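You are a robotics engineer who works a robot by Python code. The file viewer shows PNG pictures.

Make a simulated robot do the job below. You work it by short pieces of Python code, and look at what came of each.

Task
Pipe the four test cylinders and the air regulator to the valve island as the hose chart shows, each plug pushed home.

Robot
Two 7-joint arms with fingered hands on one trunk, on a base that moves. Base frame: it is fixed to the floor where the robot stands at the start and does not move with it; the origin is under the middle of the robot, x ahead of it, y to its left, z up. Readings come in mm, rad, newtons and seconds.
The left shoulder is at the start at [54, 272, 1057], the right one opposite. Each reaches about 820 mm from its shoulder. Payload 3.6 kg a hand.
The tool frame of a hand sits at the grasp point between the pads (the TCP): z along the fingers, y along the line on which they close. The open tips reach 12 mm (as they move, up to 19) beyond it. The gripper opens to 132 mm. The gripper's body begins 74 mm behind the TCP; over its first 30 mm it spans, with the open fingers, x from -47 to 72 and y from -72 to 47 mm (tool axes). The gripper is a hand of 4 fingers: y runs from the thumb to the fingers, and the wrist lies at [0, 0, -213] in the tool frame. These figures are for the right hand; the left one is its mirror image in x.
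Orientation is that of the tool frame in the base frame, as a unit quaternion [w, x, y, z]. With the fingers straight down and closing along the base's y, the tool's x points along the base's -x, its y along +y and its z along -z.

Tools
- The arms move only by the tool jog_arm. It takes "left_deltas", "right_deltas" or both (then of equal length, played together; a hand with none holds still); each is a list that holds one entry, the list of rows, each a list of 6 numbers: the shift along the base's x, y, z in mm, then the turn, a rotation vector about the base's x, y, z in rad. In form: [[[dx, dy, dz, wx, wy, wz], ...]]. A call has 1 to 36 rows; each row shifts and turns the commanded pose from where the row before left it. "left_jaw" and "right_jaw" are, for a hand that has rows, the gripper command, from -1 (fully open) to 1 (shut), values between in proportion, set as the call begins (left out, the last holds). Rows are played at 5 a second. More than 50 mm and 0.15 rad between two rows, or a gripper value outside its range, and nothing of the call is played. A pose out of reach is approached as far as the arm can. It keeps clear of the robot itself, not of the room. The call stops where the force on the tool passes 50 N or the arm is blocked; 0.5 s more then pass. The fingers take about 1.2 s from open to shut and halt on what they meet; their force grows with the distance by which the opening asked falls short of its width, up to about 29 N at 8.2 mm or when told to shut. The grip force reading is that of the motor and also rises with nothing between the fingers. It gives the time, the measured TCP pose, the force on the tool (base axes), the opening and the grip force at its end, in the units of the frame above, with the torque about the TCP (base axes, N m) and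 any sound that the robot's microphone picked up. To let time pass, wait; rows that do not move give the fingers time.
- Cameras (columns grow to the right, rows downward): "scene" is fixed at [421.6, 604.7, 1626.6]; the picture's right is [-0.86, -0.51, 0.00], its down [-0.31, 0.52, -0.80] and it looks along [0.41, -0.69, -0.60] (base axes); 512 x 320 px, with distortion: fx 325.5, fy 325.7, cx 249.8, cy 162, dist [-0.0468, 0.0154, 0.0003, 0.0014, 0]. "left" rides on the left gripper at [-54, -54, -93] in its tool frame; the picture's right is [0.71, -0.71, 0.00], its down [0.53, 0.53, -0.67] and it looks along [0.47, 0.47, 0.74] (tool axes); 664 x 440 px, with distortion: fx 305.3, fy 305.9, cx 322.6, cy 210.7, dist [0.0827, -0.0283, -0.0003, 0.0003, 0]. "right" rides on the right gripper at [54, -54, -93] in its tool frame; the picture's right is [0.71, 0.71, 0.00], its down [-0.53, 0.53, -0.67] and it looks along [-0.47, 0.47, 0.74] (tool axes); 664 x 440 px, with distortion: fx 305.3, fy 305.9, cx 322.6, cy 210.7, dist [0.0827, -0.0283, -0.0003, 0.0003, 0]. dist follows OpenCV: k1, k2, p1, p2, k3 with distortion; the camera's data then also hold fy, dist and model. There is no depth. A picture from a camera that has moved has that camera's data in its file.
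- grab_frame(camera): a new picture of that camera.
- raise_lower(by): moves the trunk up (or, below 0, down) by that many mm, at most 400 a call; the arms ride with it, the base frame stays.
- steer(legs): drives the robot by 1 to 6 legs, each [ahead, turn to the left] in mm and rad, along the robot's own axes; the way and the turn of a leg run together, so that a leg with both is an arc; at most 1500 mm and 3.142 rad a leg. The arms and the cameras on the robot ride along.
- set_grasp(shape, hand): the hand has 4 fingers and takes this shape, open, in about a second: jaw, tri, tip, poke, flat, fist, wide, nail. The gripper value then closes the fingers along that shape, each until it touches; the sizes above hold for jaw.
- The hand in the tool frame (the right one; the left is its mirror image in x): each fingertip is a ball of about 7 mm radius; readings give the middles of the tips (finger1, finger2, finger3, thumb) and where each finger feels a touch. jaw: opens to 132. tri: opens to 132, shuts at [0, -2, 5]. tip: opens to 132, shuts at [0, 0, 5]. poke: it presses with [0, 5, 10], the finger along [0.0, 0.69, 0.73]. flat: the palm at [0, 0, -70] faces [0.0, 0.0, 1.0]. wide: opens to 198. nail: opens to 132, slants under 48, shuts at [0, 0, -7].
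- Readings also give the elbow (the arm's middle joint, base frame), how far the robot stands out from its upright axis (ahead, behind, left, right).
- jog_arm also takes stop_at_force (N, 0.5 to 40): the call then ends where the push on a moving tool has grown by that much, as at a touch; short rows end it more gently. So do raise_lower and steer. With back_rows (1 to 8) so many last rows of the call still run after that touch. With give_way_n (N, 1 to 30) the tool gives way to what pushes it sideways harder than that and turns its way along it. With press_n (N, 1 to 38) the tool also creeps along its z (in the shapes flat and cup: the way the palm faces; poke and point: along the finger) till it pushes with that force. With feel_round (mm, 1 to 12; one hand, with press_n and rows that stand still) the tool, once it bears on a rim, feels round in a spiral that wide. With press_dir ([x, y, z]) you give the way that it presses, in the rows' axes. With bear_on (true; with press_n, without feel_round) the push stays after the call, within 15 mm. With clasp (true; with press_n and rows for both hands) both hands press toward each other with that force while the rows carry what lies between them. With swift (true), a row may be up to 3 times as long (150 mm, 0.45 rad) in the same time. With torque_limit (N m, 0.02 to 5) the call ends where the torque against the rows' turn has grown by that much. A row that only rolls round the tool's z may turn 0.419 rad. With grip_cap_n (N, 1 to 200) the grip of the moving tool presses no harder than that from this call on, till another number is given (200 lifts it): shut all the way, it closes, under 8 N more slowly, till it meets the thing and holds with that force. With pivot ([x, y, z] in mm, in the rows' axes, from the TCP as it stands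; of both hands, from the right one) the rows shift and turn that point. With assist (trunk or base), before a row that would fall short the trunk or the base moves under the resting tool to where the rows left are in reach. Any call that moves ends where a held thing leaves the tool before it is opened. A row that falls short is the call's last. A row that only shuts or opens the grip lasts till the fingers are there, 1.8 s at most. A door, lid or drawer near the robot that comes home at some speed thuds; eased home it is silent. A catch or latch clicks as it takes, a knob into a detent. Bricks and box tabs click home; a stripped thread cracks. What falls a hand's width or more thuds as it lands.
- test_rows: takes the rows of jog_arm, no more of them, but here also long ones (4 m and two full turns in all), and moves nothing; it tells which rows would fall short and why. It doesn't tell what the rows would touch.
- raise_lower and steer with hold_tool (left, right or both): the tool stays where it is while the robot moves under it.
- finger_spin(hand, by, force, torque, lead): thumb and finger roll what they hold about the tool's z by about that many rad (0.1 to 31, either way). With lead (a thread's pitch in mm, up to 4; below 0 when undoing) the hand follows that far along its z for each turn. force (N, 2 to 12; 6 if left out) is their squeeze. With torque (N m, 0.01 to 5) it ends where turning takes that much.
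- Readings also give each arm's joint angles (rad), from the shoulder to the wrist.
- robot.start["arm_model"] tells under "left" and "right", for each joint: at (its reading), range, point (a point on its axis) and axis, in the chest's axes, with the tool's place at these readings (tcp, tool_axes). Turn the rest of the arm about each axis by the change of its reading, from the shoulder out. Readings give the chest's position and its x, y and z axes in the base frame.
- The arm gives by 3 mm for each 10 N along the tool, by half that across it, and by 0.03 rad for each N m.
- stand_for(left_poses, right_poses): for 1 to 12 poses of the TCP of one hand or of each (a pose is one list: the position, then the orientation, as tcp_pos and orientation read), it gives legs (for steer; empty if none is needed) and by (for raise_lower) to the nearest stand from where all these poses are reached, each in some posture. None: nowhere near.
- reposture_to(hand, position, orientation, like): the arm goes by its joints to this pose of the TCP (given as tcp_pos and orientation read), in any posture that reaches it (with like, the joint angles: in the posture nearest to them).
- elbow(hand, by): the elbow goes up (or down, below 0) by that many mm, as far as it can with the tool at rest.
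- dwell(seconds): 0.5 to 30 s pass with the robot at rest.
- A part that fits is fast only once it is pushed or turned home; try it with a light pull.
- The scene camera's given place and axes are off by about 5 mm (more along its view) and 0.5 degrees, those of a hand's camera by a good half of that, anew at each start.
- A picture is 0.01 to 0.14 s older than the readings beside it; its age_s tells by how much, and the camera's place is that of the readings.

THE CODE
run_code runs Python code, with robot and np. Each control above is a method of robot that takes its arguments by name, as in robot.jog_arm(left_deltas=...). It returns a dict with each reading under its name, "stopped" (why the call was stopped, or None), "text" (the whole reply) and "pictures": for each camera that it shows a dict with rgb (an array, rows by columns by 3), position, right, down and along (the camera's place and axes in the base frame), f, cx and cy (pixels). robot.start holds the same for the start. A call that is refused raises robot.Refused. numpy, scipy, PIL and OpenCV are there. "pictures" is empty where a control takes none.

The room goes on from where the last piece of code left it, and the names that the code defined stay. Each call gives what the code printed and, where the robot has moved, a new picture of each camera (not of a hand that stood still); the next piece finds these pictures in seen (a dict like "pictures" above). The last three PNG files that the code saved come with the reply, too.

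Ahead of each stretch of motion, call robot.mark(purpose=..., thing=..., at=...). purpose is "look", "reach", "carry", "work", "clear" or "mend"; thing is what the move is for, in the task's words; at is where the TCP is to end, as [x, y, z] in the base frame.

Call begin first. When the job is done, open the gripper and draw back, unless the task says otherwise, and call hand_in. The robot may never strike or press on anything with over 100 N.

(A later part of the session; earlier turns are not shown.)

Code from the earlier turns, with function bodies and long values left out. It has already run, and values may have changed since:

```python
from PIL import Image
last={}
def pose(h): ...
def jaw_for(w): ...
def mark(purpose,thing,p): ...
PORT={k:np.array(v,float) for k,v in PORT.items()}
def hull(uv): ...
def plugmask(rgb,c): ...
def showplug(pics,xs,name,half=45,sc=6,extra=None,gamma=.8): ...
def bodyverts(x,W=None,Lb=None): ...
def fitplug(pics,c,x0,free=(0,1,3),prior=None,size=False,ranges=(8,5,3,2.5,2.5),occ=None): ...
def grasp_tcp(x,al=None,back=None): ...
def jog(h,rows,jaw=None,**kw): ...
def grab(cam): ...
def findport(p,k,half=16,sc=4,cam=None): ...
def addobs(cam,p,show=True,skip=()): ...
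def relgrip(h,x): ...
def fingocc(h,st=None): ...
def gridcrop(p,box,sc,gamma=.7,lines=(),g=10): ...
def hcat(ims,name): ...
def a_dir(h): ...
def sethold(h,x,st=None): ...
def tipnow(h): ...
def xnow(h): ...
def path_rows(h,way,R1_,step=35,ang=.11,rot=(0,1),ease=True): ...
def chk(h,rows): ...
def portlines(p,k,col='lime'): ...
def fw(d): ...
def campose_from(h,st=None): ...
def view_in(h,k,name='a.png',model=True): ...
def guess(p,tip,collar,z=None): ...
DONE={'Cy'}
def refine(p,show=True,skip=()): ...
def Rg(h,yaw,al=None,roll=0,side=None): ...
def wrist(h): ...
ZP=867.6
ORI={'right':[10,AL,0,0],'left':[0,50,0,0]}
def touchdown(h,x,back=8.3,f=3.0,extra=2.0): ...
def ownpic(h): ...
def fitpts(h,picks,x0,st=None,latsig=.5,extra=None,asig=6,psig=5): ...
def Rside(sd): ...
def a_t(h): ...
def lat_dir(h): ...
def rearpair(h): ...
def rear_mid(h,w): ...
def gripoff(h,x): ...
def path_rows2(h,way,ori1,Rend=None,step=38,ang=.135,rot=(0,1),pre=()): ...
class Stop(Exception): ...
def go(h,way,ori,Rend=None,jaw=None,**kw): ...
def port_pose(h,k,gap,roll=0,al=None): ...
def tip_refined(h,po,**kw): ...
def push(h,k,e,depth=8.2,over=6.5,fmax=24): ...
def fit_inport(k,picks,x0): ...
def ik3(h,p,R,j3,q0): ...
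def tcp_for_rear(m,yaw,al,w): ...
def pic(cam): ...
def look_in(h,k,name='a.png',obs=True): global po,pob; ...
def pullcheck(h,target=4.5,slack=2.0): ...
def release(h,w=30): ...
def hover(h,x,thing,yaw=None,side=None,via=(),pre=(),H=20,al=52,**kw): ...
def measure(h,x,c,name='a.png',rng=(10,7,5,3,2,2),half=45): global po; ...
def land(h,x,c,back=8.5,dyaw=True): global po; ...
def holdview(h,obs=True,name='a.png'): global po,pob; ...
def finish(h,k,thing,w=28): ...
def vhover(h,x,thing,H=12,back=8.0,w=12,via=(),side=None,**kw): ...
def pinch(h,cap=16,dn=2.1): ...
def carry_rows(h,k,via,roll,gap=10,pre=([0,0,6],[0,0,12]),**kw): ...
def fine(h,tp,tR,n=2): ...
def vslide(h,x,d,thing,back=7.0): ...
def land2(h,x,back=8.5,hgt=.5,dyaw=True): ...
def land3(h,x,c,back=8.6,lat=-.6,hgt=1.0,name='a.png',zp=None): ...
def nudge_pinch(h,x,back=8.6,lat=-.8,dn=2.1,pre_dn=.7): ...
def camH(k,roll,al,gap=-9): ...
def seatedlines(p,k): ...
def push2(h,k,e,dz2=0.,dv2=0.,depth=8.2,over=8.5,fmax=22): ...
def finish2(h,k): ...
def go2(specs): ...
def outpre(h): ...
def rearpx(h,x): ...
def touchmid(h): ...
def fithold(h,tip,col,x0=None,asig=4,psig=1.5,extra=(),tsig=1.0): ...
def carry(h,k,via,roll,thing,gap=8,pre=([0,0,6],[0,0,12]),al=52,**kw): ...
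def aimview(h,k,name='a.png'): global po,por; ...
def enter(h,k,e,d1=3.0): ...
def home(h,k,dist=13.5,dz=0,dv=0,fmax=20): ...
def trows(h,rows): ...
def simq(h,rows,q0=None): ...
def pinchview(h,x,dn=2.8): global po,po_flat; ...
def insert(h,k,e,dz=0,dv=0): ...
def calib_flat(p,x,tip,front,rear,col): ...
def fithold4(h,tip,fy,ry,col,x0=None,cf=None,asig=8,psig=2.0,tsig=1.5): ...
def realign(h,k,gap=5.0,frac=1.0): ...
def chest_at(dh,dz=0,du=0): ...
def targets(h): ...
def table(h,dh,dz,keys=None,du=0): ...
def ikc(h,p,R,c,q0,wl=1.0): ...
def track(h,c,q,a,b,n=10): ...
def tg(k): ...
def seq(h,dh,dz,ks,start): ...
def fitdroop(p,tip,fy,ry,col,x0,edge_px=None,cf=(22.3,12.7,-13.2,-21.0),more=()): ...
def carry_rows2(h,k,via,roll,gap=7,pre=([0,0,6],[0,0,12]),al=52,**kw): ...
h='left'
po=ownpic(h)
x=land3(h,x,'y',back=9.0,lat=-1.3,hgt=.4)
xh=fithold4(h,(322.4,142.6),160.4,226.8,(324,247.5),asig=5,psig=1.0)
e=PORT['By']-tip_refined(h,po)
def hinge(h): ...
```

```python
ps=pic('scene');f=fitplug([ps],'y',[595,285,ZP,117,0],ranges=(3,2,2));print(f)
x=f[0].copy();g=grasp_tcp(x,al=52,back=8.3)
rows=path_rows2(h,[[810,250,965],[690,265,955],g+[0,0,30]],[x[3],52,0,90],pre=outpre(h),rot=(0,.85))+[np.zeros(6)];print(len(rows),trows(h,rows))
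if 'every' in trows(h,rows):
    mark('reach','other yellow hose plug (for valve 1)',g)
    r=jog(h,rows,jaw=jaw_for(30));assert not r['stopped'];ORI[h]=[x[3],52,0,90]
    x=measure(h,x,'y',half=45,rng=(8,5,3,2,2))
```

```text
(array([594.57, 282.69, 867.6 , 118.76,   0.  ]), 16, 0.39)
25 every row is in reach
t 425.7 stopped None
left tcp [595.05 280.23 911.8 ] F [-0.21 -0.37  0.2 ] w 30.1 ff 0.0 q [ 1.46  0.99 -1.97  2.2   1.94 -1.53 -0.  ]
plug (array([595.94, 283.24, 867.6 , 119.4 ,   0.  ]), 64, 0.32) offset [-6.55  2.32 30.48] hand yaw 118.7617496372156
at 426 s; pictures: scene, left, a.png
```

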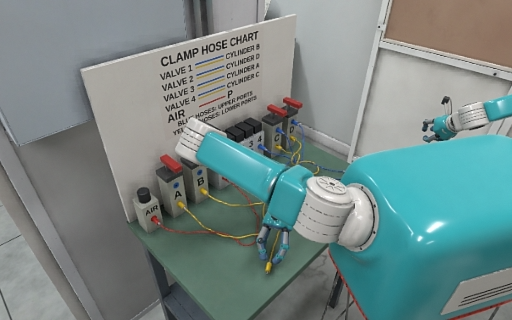

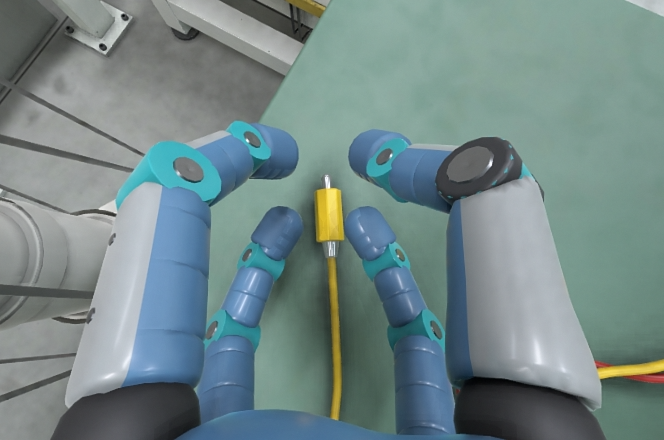

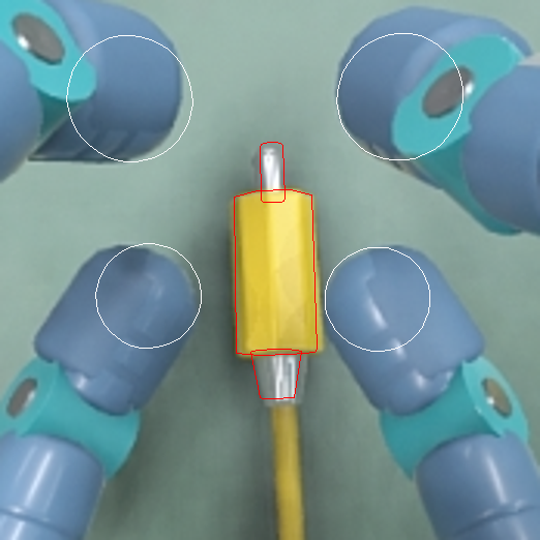

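```python
xg,d=guess(po,(326.7,173.5),(331,258));print(xg,d);x[3]=(x[3]+xg[3])/2
x=land3(h,x,'y',back=9.0,lat=-1.1,hgt=0.);relgrip(h,x);rearpx(h,x)
```

```text
[596.78 282.74 867.6  121.1    0.  ] 44.14369417531231
t 427.1 stopped None
left tcp [597.38 276.92 882.2 ] F [0.41 0.01 1.9 ] w 30.1 ff 0.1 q [ 1.4   0.96 -1.98  2.13  1.9  -1.5  -0.02]
   left_touch: [-, [3.9, 27.0, 9.2], [26.4, 3.6, 8.6], -]
plug (array([595.55, 281.36, 867.6 , 120.23,   0.  ]), 73, 0.51) offset [-9.21  0.59  0.91] hand yaw 120.63728776683378
height -0.7313806099691645
tips rel plug (along,left,up)
 [[  8.69  15.99  23.21]
 [-10.79  15.49   0.03]
 [-10.59 -14.84  -0.66]
 [  9.14 -14.41  23.48]]
pinch point px [325.63 217.34]
at 427 s; pictures: scene, left, a.png, b.png
```

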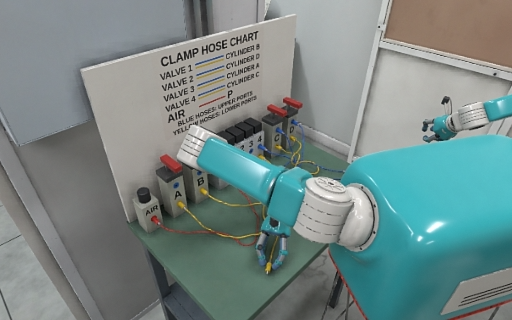

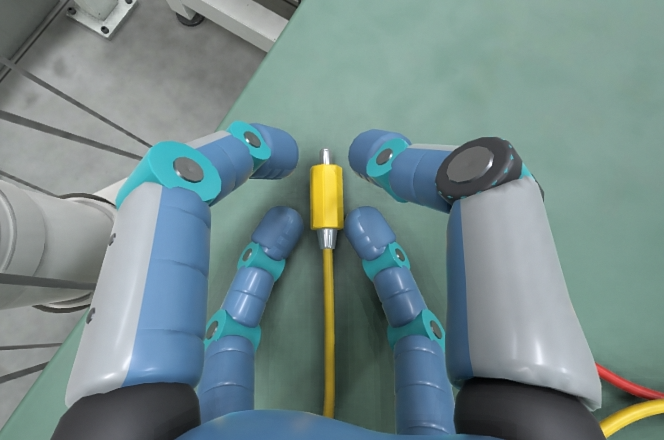

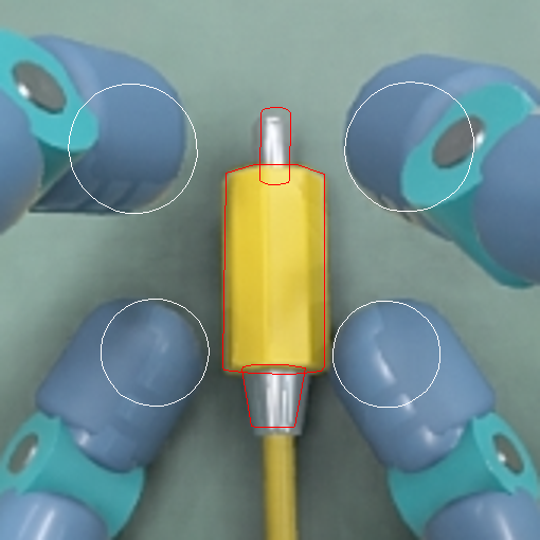

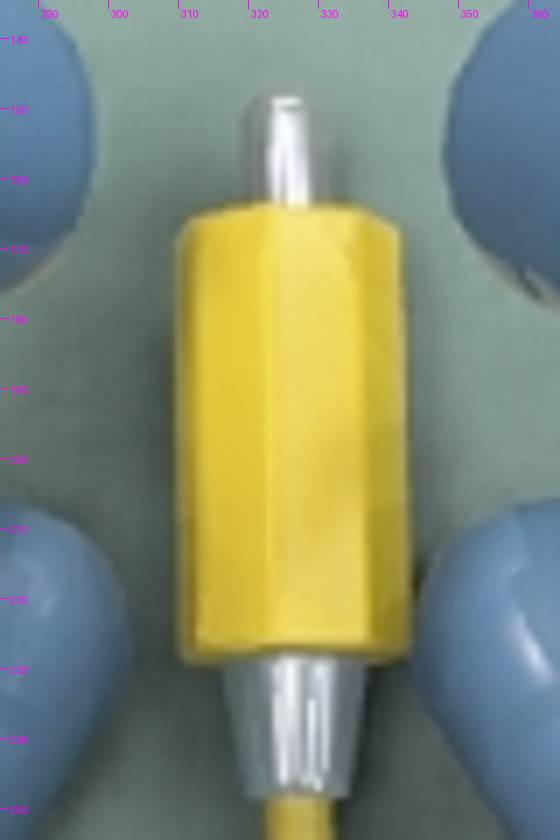

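```python
pinchview(h,x)
```

```text
t 430.1 stopped None
left tcp [598.38 276.67 879.2 ] F [ 0.17 -0.26  0.7 ] w 8.3 ff 16.0 q [ 1.4   0.96 -1.99  2.12  1.89 -1.49 -0.02]
   left_touch: [-, [3.2, 12.0, 5.0], [13.2, 3.1, 4.9], -]
[[-2.5, 0.6, 3.8], [-0.7, 13.4, 4.0], [15.2, -0.4, 4.7], [-0.2, -5.9, 3.7]]
at 430 s; pictures: scene, left, a.png
```

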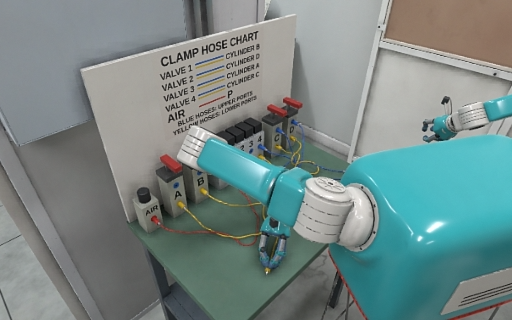

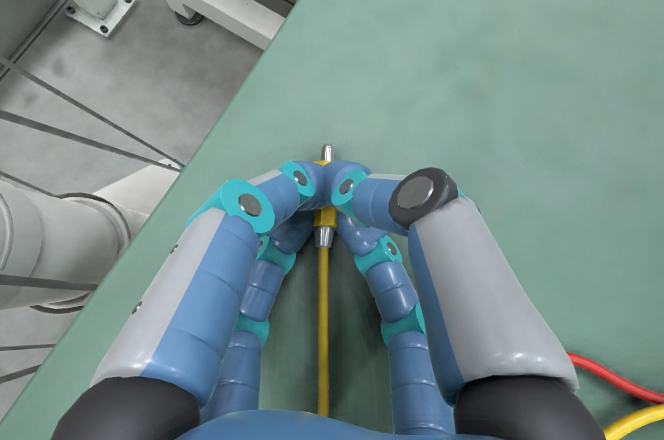

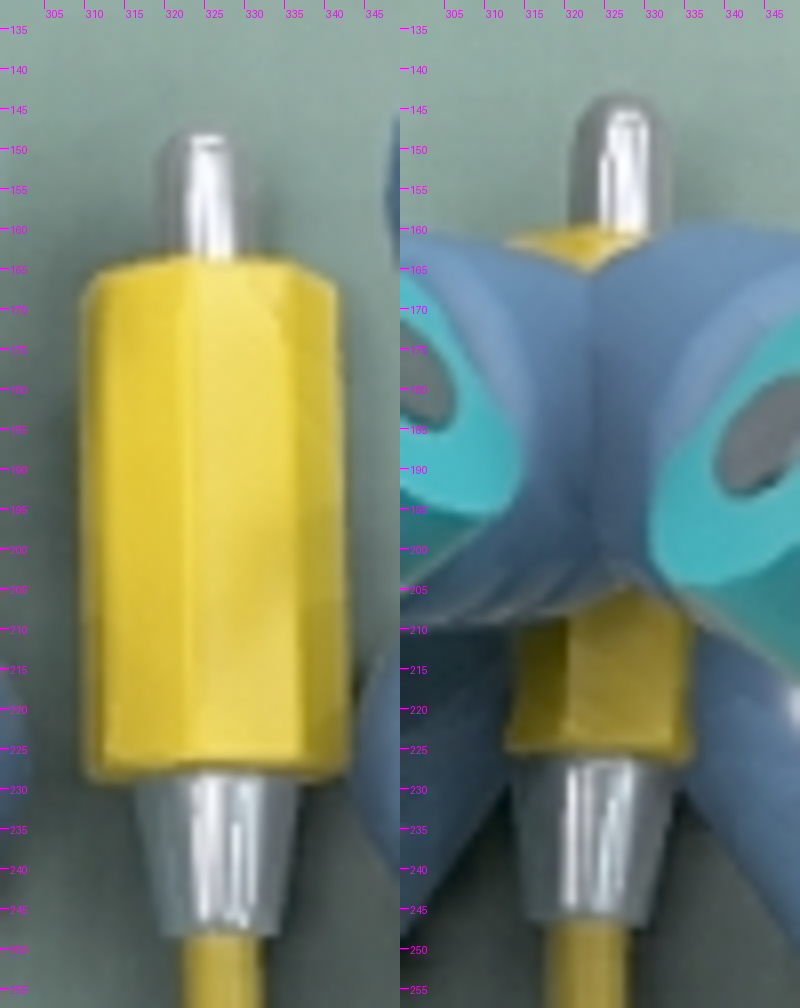

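```python
xh=fithold4(h,(327,142.8),159.9,225.8,(323,247),x0=[596,281.5,867.6,118.5,0],asig=3,psig=1.2,tsig=2.5);sethold(h,xh)
carry(h,'1y',[[660,255,940],[770,190,965],[845,115,945]],-13,'yellow hose plug to valve 1 lower port',gap=7,pre=([0,0,6],[0,0,12]),rot=(0.05,.85))
aimview(h,'1y')
```

```text
from [596.  281.5 867.6 118.5   0. ] fit [595.86 281.54 867.11 118.59   0.23] res [ 0.02 -0.01 -0.    0.3  -0.2  -0.04  0.12] touch rel [-8.48 -0.47  0.32]
tip change [ 1.58  1.18 -0.68]
held tip [-4.68 -6.31 29.17] axis [-0.41 -0.47  0.78]
t 435.4 stopped None
left tcp [899.31 105.49 923.  ] F [-0.41 -0.01 -0.9 ] w 8.3 ff 15.7 q [ 1.68  0.97 -2.2   2.05  0.45 -1.2  -1.28]
   left_touch: [-, [4.2, 12.5, 7.3], [13.1, 3.0, 7.4], -]
err [0.32 0.02 0.7 ]
refined by ['1y', '1b'] [-0.1   0.03 -0.04] [-0.83  0.48  0.36]
cam shift [-0.45  0.7  -0.61]
expected tip px [327.01 142.79] collar px [323.   247.15] [[-2.5, 0.6, 3.8], [-0.4, 12.7, 3.8], [15.2, -0.4, 4.7], [-0.2, -5.9, 3.7]]
at 435 s; pictures: scene, left, a.png
```

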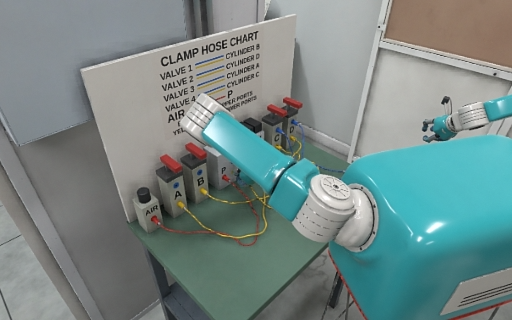

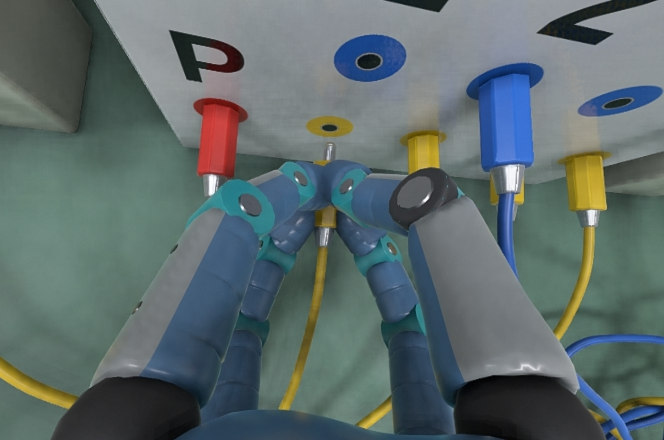

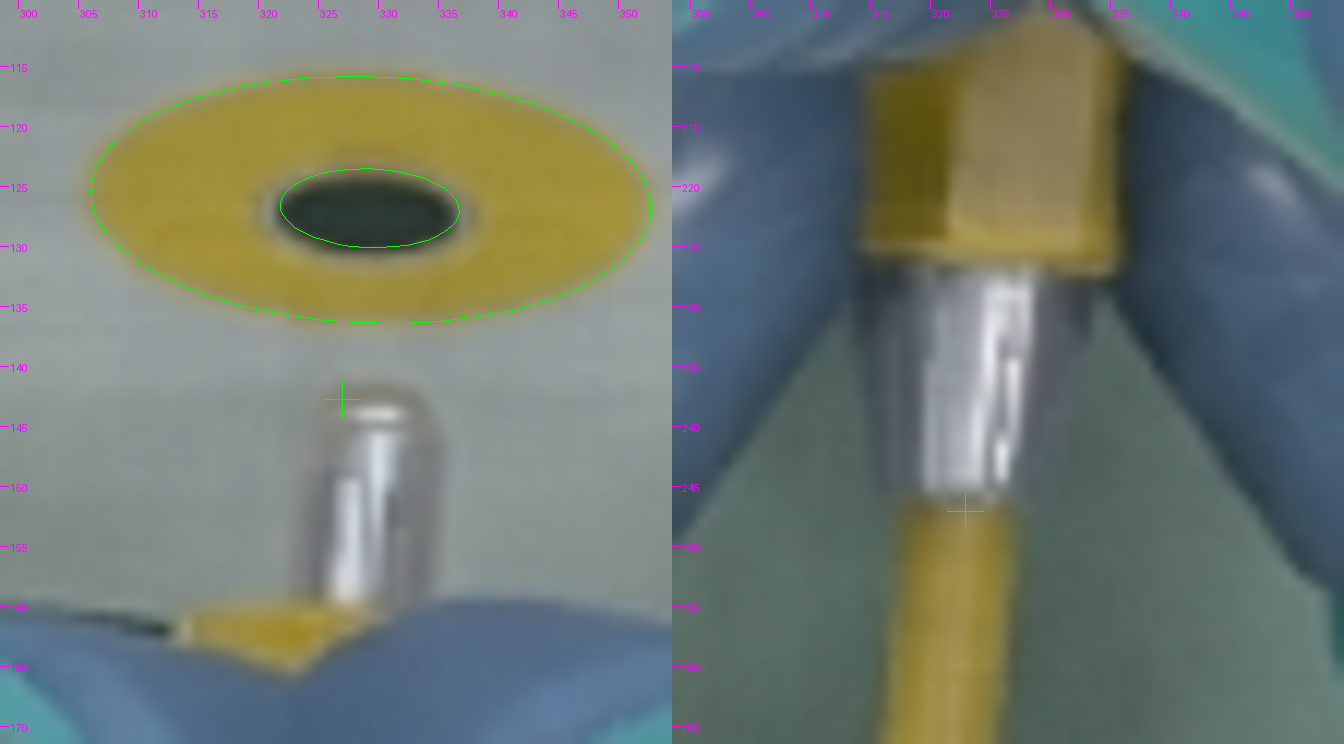

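```python
xh=fithold4(h,(329.7,141.2),160,226.6,(322.7,246.3),asig=6,psig=1.0);sethold(h,xh)
e=PORT['1y']-tip_refined(h,po);print(e,hinge(h))
if abs(xh[4])<5.5:print(insert(h,'1y',e,**hinge(h)))
```

```text
from [904.73 102.7  911.21   0.11  -0.1 ] fit [905.04 102.14 910.89  -0.47   4.5 ] res [-0.05 -0.04 -0.04  0.28 -0.06 -0.12 -0.38] touch rel [-7.26 -0.44 -0.47]
tip change [ 0.24 -0.78  1.46]
held tip [-4.69 -7.86 28.55] axis [-0.43 -0.53  0.73]
refined by ['1y', '1b'] [-0.1   0.03 -0.04] [-0.83  0.48  0.36]
[ 7.11  0.06 -1.43] {'dz': 1.725293310254974, 'dv': -0.12325437216482957}
t 436.8 stopped None
left tcp [906.83 107.59 920.4 ] F [-2.36  0.72  0.1 ] w 8.3 ff 15.5 q [ 1.68  0.97 -2.2   2.01  0.45 -1.17 -1.29]
   left_touch: [-, [4.5, 11.8, 6.8], [14.3, 3.1, 6.9], -]
tip-port [ 1.03  1.32 -0.55]
t 438.4 stopped None
left tcp [915.72 104.89 922.3 ] F [-9.01  0.4  -0.4 ] w 8.3 ff 16.1 q [ 1.68  0.98 -2.2   1.98  0.46 -1.14 -1.32]
   left_touch: [-, [4.8, 11.5, 6.9], [12.8, 2.9, 6.9], -]
   heard: snap
tip-port [ 9.9  -1.48  1.31] [[-2.5, 0.6, 3.8], [0.2, 14.4, 4.1], [15.2, -0.4, 4.7], [-0.2, -5.9, 3.7]]
t 439.5 stopped None
left tcp [915.16 106.6  922.8 ] F [ 2.98  0.07 -0.4 ] w 7.9 ff 15.5 q [ 1.68  0.97 -2.2   2.    0.45 -1.16 -1.31]
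   left_touch: [-, [4.4, 11.9, 7.5], [14.1, 2.3, 7.1], -]
PULL 2.9824835852401423 moved [-0.56  1.71  0.5 ]
True
at 440 s; pictures: scene, left
```

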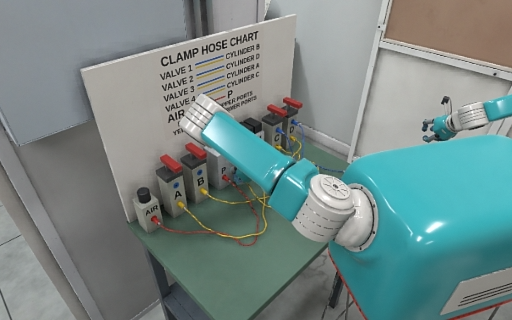

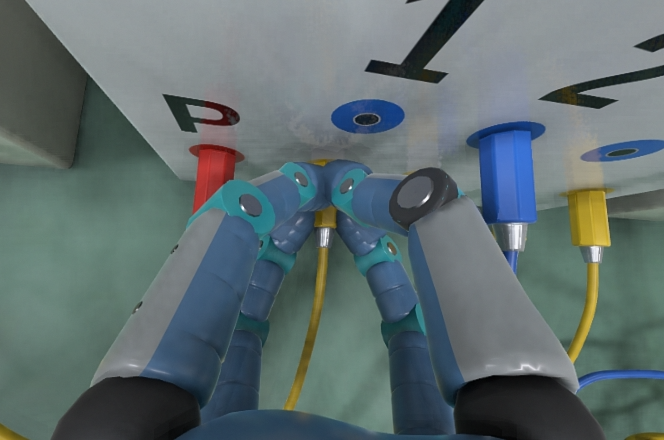

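```python
mark('reach','blue hose plugs',[640,-150,900])
go(h,[[845,95,985],[765,55,1000]],[-85,52,0,90],pre=outpre(h),jaw=jaw_for(30))
pw=ownpic(h);Image.fromarray(pw['rgb']).resize((1660,1100),Image.BICUBIC).save('a.png')
gridcrop(pw,(150,0,480,150),5,gamma=.8,g=20).save('b.png')
```

```text
17 rows
t 444.1 stopped None
left tcp [ 762.67   54.75 1001.6 ] F [-0.21 -0.78  0.1 ] w 30.8 ff 0.0 q [ 1.83  1.41 -2.23  2.24 -0.13 -0.07 -2.2 ]
err [-2.33 -0.25  1.6 ] [ 0.31  0.12 -0.21]
at 444 s; pictures: scene, left, a.png, b.png
```

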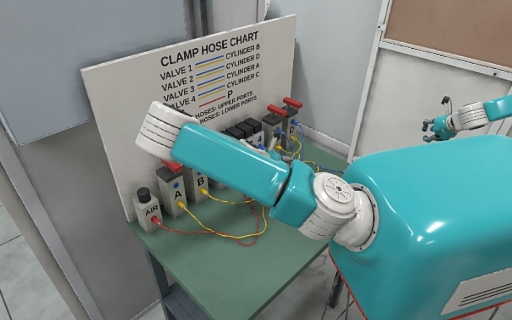

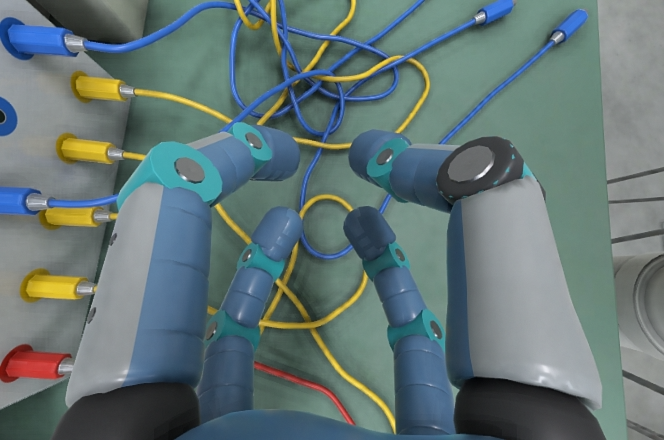

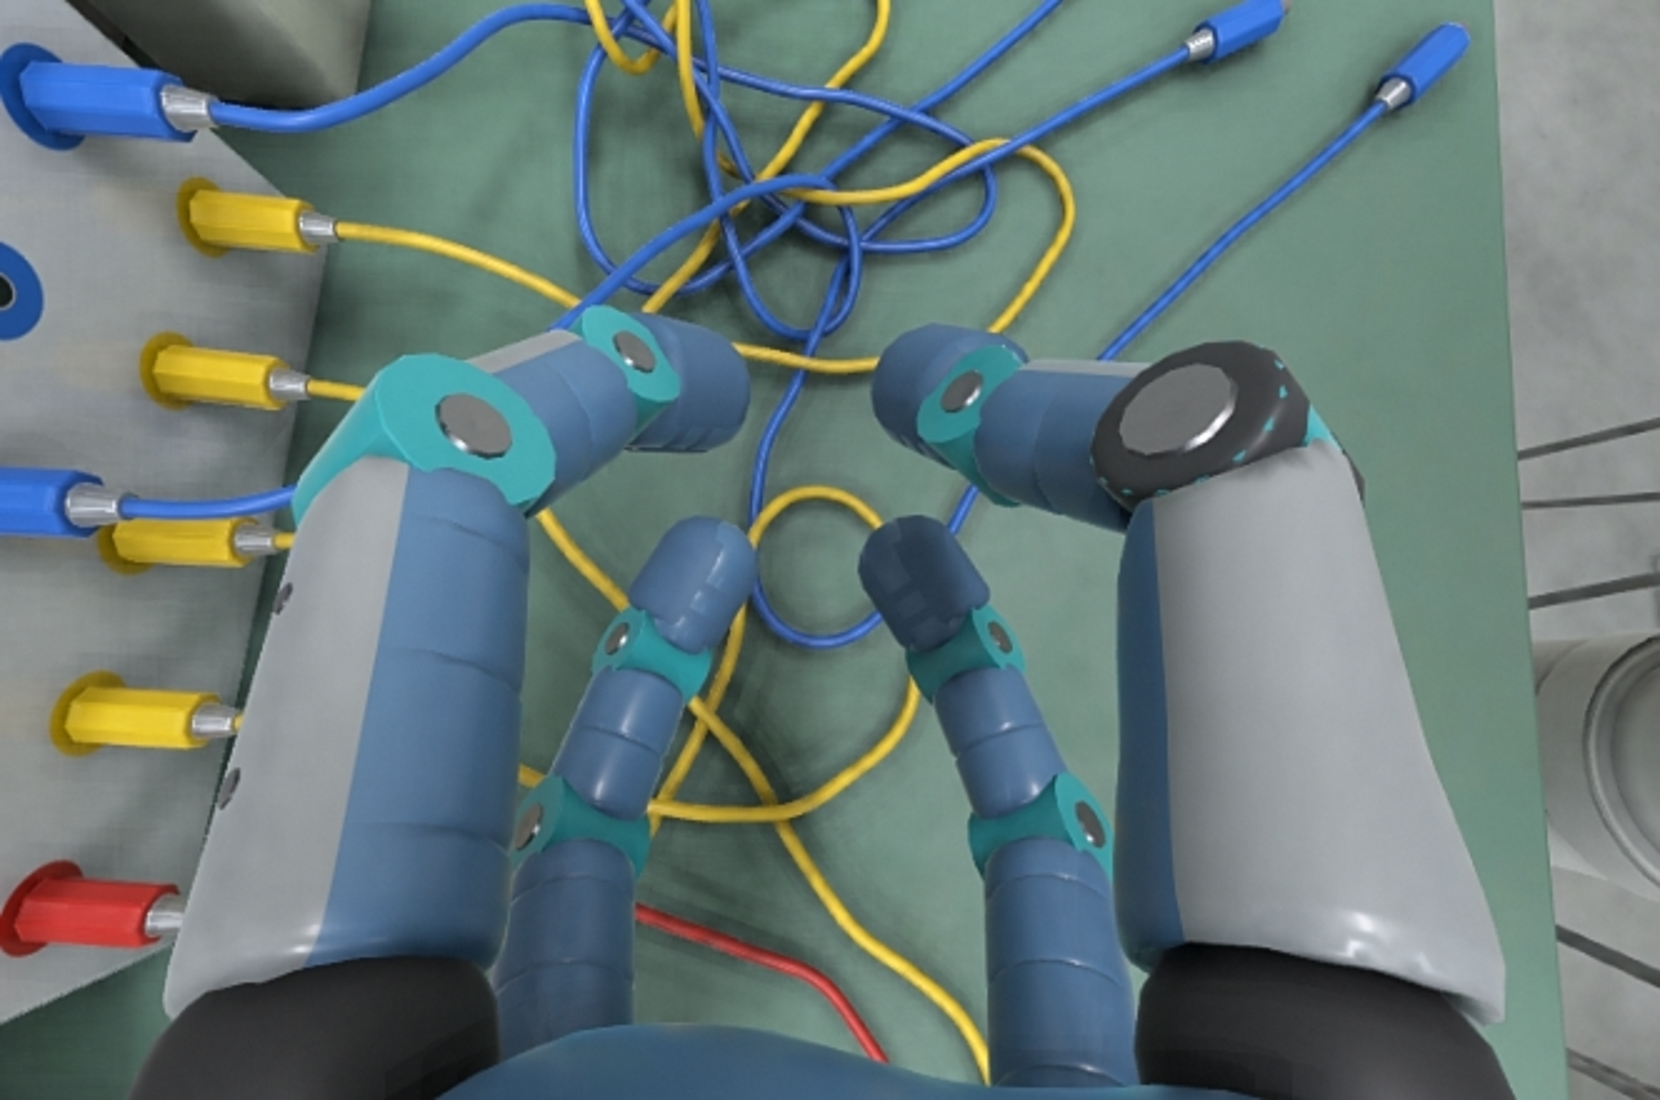

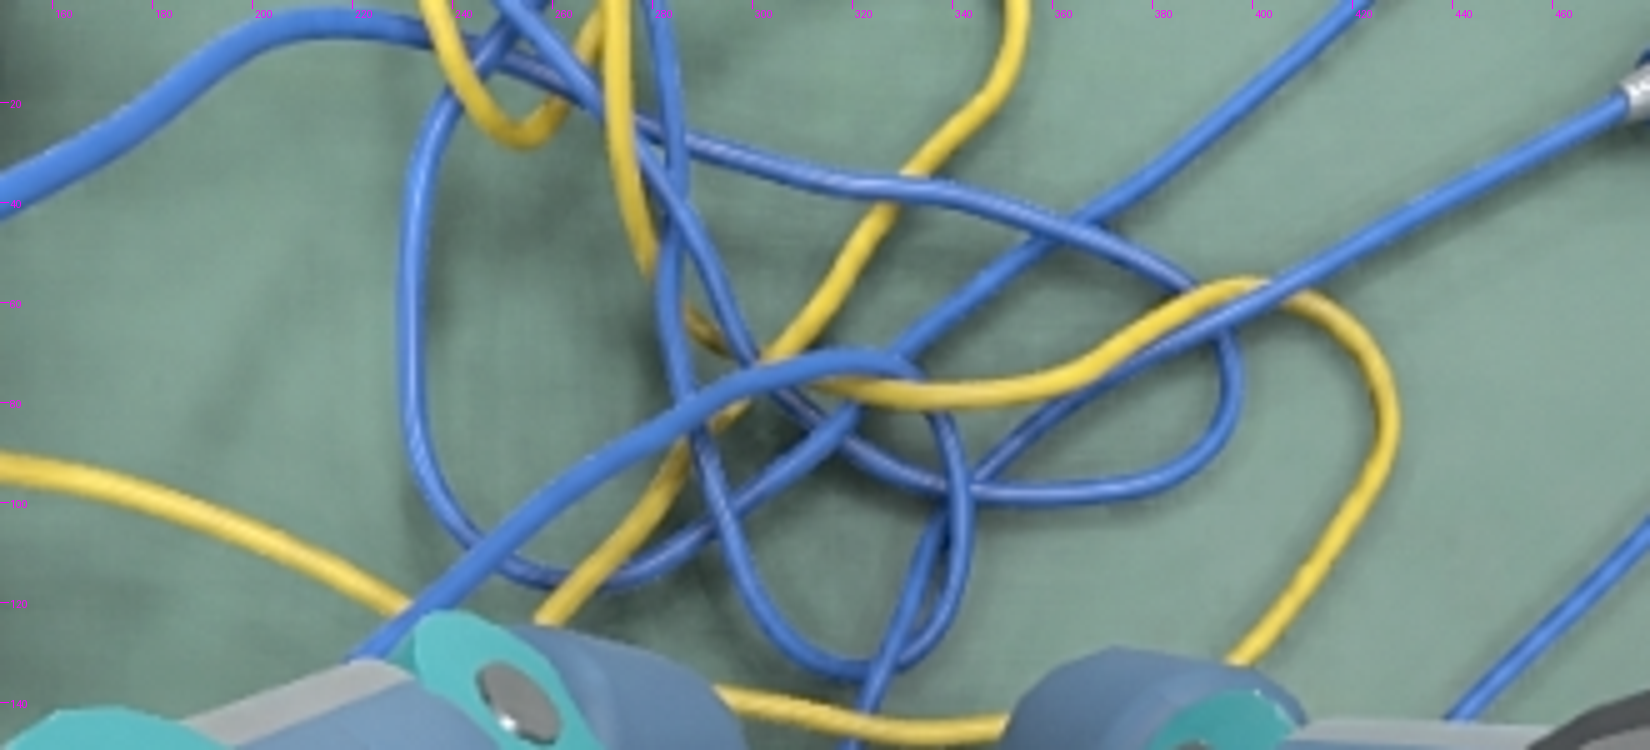

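```python
print(last['time_s'],DONE,ORI,pose('left')[0])
pw=ownpic('left')
x2b=fitplug([pw],'b',guess(pw,(588,8),(554,41))[0],ranges=(5,3,2,2))[0];x2a=fitplug([pw],'b',guess(pw,(517,1),(476,20))[0],ranges=(5,3,2,2))[0];print(x2b,x2a)
showplug([pw],[x2b,x2a],'a.png',half=40)
h='left';x=x2b.copy();g=grasp_tcp(x,al=52,back=8.3)
rows=path_rows2(h,[[650,-80,965],g+[0,0,30]],[x[3],52,0,90],rot=(0,.9))+[np.zeros(6)];print(len(rows),trows(h,rows))
```

```text
444.1 {'Ay', '2y', '1y', 'Db', '3y', 'By', '2b', 'Cb', 'AIR', '4y', 'P', '4b', 'Cy', 'Dy'} {'right': [-40, 45, 0, -90], 'left': [-85, 52, 0, 90]} [ 762.67   54.75 1001.6 ]
[ 566.45 -143.63  867.6  -131.41    0.  ] [ 629.08 -155.42  867.6  -147.08    0.  ]
11 every row is in reach
at 444 s; pictures: scene, a.png
```

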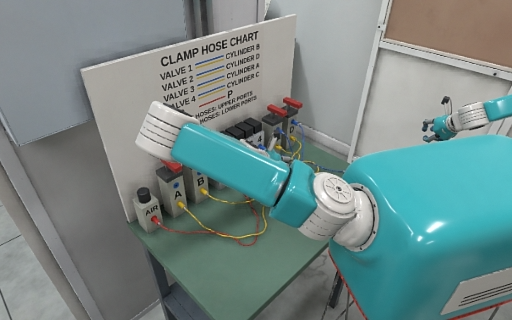

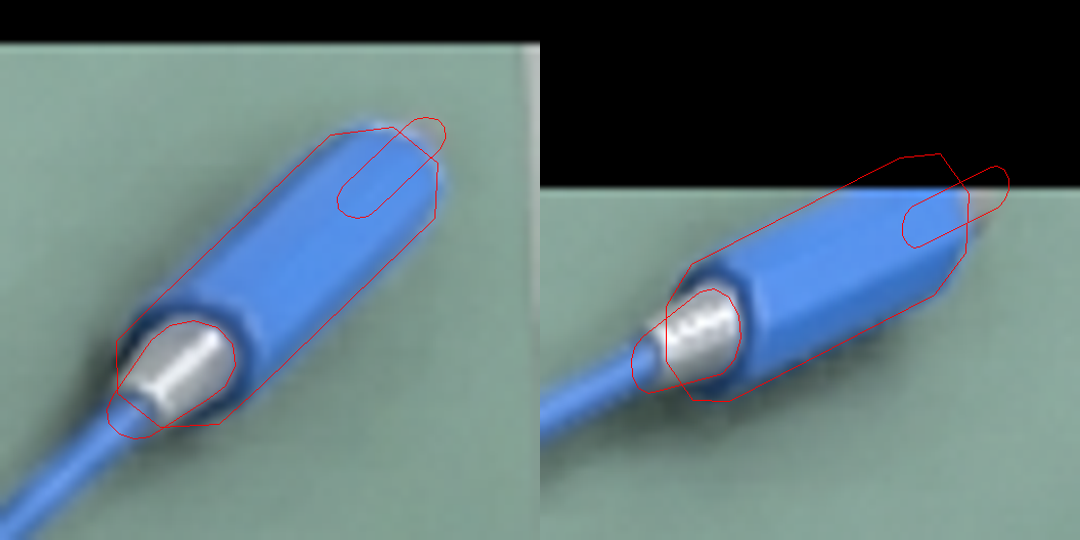

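```python
mark('reach','blue hose plug (for cylinder A)',g)
r=jog(h,rows);assert not r['stopped'];ORI[h]=[x[3],52,0,90]
x=measure(h,x,'b',half=45,rng=(7,5,3,2,2));gridcrop(po,(285,150,365,280),7,gamma=.8).save('b.png')
```

```text
t 446.6 stopped None
left tcp [ 568.35 -139.76  911.6 ] F [-0.04 -0.63 -0.5 ] w 30.8 ff 0.0 q [ 1.58  0.58 -1.92  1.77 -0.26  0.22 -2.32]
plug (array([ 567.17, -142.21,  867.6 , -131.61,    0.  ]), 79, 0.15) offset [-6.95 -0.81 30.27] hand yaw -131.40582628696134
at 447 s; pictures: scene, left, a.png, b.png
```

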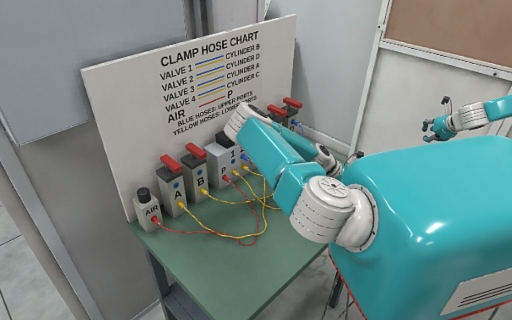

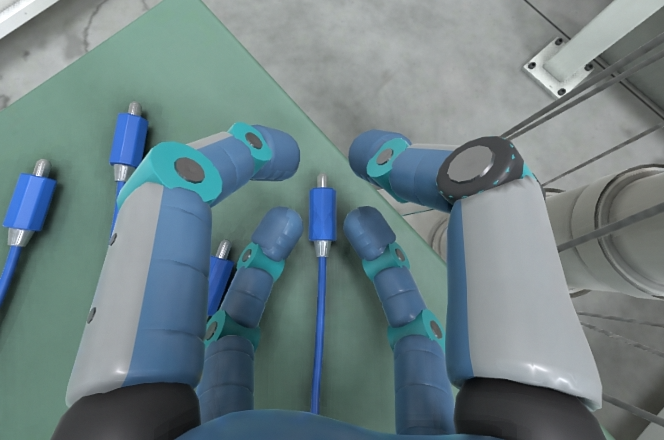

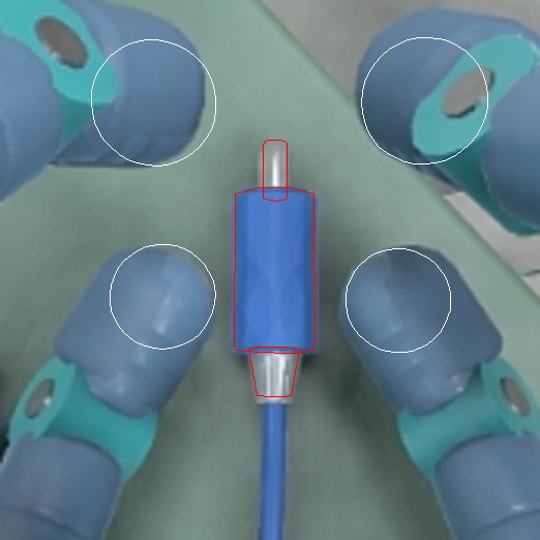

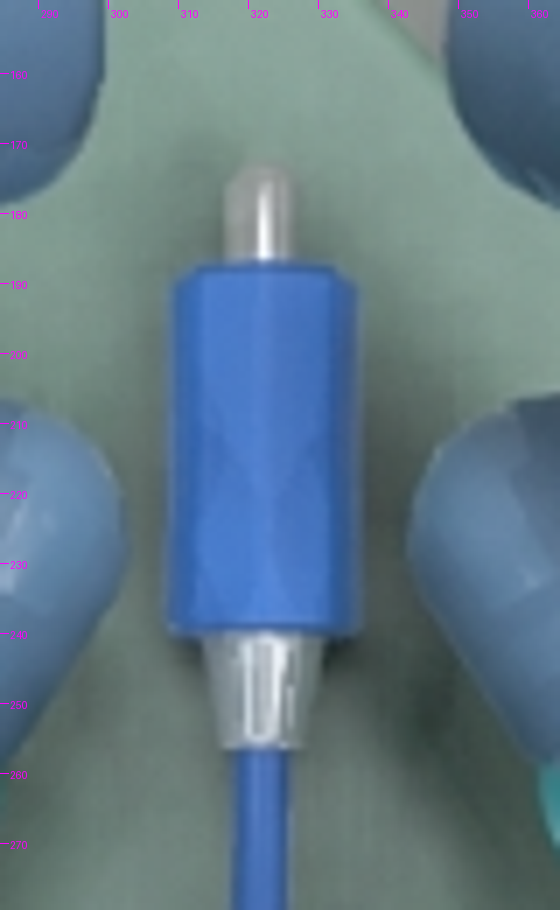

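```python
x4b=fitplug([po],'b',guess(po,(135,101),(120,181))[0],ranges=(5,3,2,2))[0];x4a=fitplug([po],'b',guess(po,(43,158),(16,246))[0],ranges=(5,3,2,2))[0];print(x4a,x4b)
x=land3(h,x,'b',back=9.0,lat=-1.2,hgt=0.);relgrip(h,x);rearpx(h,x)
```

```text
[ 671.19 -241.35  867.6  -140.21    0.  ] [ 617.18 -236.97  867.6  -135.      0.  ]
t 447.9 stopped None
left tcp [ 572.8  -140.54  883.8 ] F [ 0.65  0.28 -0.1 ] w 30.8 ff 0.1 q [ 1.51  0.55 -1.91  1.71 -0.29  0.23 -2.35]
plug (array([ 568.4 , -142.98,  867.6 , -133.56,    0.  ]), 81, 0.29) offset [-9.13  1.29  2.47] hand yaw -131.40582628696134
height 0.6269354596659014
tips rel plug (along,left,up)
 [[  7.74  16.65  24.68]
 [-11.    17.13   1.43]
 [-10.21 -14.47   0.87]
 [  8.95 -13.8   25.37]]
pinch point px [327.26 218.24]
at 448 s; pictures: scene, left, a.png, b.png
```

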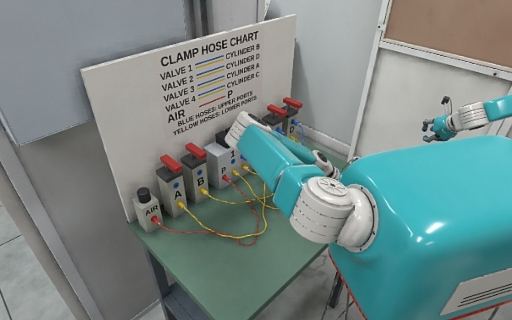

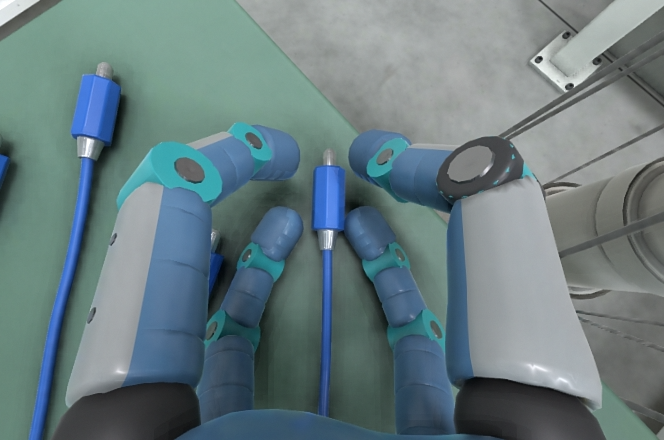

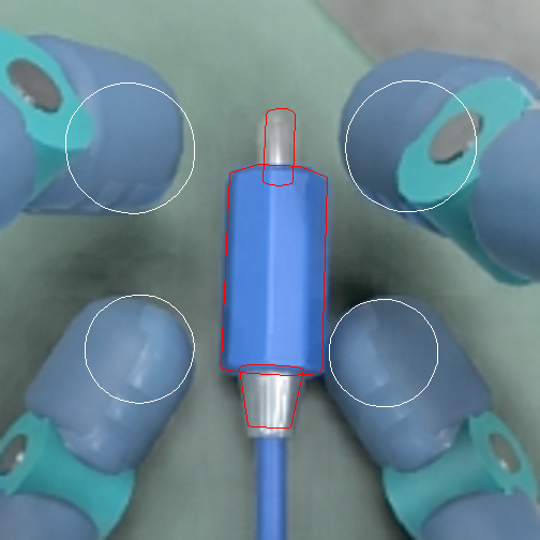

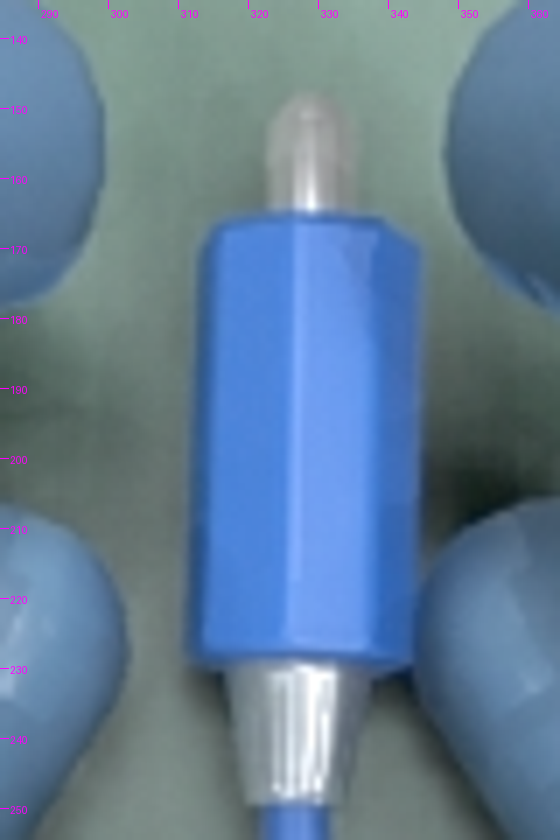

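```python
pinchview(h,x,dn=3.2)
```

```text
t 449.9 stopped None
left tcp [ 573.15 -141.48  880.9 ] F [ 0.14  0.24 -0.5 ] w 7.0 ff 15.8 q [ 1.5   0.55 -1.91  1.7  -0.29  0.23 -2.35]
   left_touch: [-, [3.0, 13.0, 4.9], [11.2, 2.5, 5.2], -]
[[-5.0, 0.2, 5.1], [-0.1, 16.1, 3.9], [14.4, 0.2, 3.9], [0.2, -4.0, 3.4]]
at 450 s; pictures: scene, left, a.png
```

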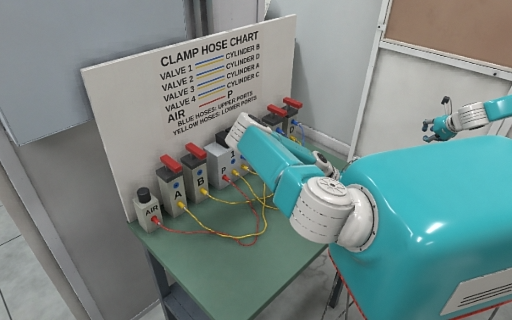

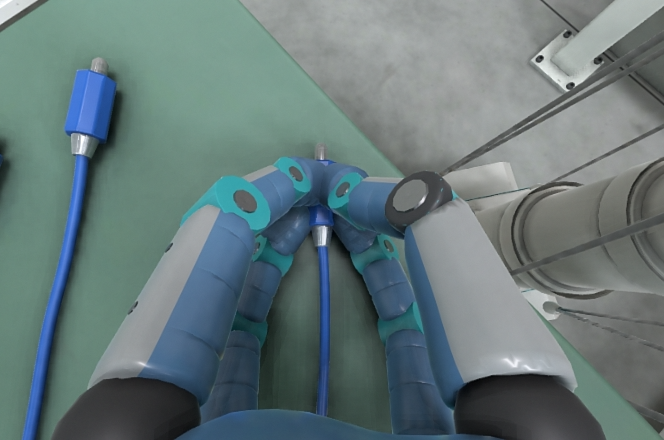

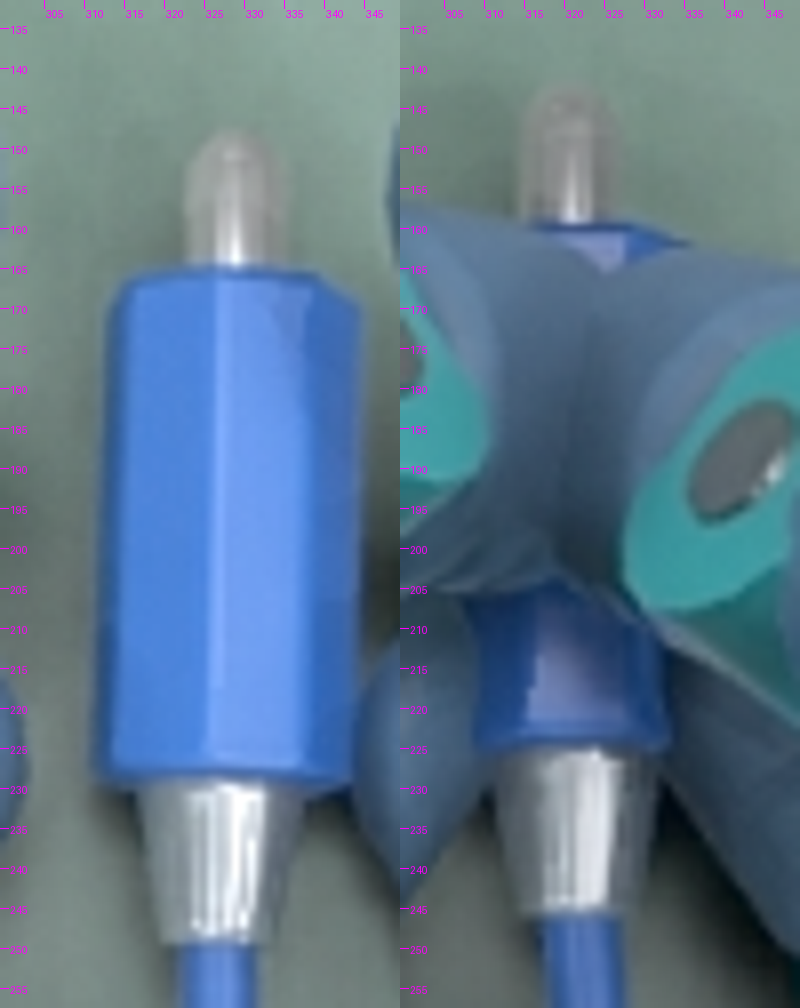

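```python
xh=fithold4(h,(320.6,142),159.1,224.6,(322,245.8),x0=[569.5,-143.5,868,-131,0],asig=3,psig=1.2,tsig=2.5);sethold(h,xh)
rows,ori,tp=carry_rows2(h,'Ab',[[640,-70,945],[775,90,995],[860,250,1008]],0,gap=14,rot=(0.02,.8));print(len(rows),tp,trows(h,rows))
```

```text
from [ 569.5 -143.5  868.  -131.     0. ] fit [ 569.99 -146.81  868.33 -130.57    0.64] res [ 0.2   0.2   0.17  0.32 -0.23  0.08  0.51] touch rel [-8.55 -0.61  1.28]
tip change [ 2.59 -2.75 -1.82]
held tip [-6.5  -4.34 29.93] axis [-0.45 -0.43  0.78]
26 [891.16 332.68 998.45] every row is in reach
at 450 s; pictures: scene
```

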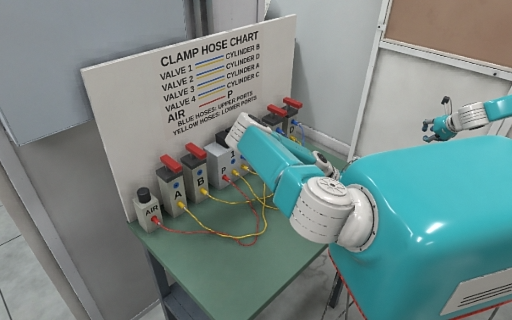

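```python
import inspect
mark('carry','blue hose plug to cylinder A upper port',tp)
r=jog(h,rows); ORI[h]=ori; print(r['stopped'],pose(h)[0]-tp); aimview(h,'Ab')
```

```text
t 457.2 stopped None
left tcp [890.21 334.14 998.4 ] F [ 0.09  0.44 -0.2 ] w 6.9 ff 15.7 q [-0.19  1.28  0.11  2.33 -2.67  1.33  0.41]
   left_touch: [-, [3.6, 12.8, 5.3], [10.9, 2.7, 5.7], -]
None [-0.94  1.46 -0.05]
refined by ['Ab', 'Bb'] [ 0.01 -0.02  0.09] [ 0.51 -0.29  0.68]
cam shift [ 0.4  -0.51 -0.63]
expected tip px [320.7 142.1] collar px [322.09 245.96] [[-5.0, 0.2, 5.1], [0.4, 14.8, 4.1], [12.3, 0.1, 4.2], [0.2, -4.0, 3.4]]
at 457 s; pictures: scene, left, a.png
```

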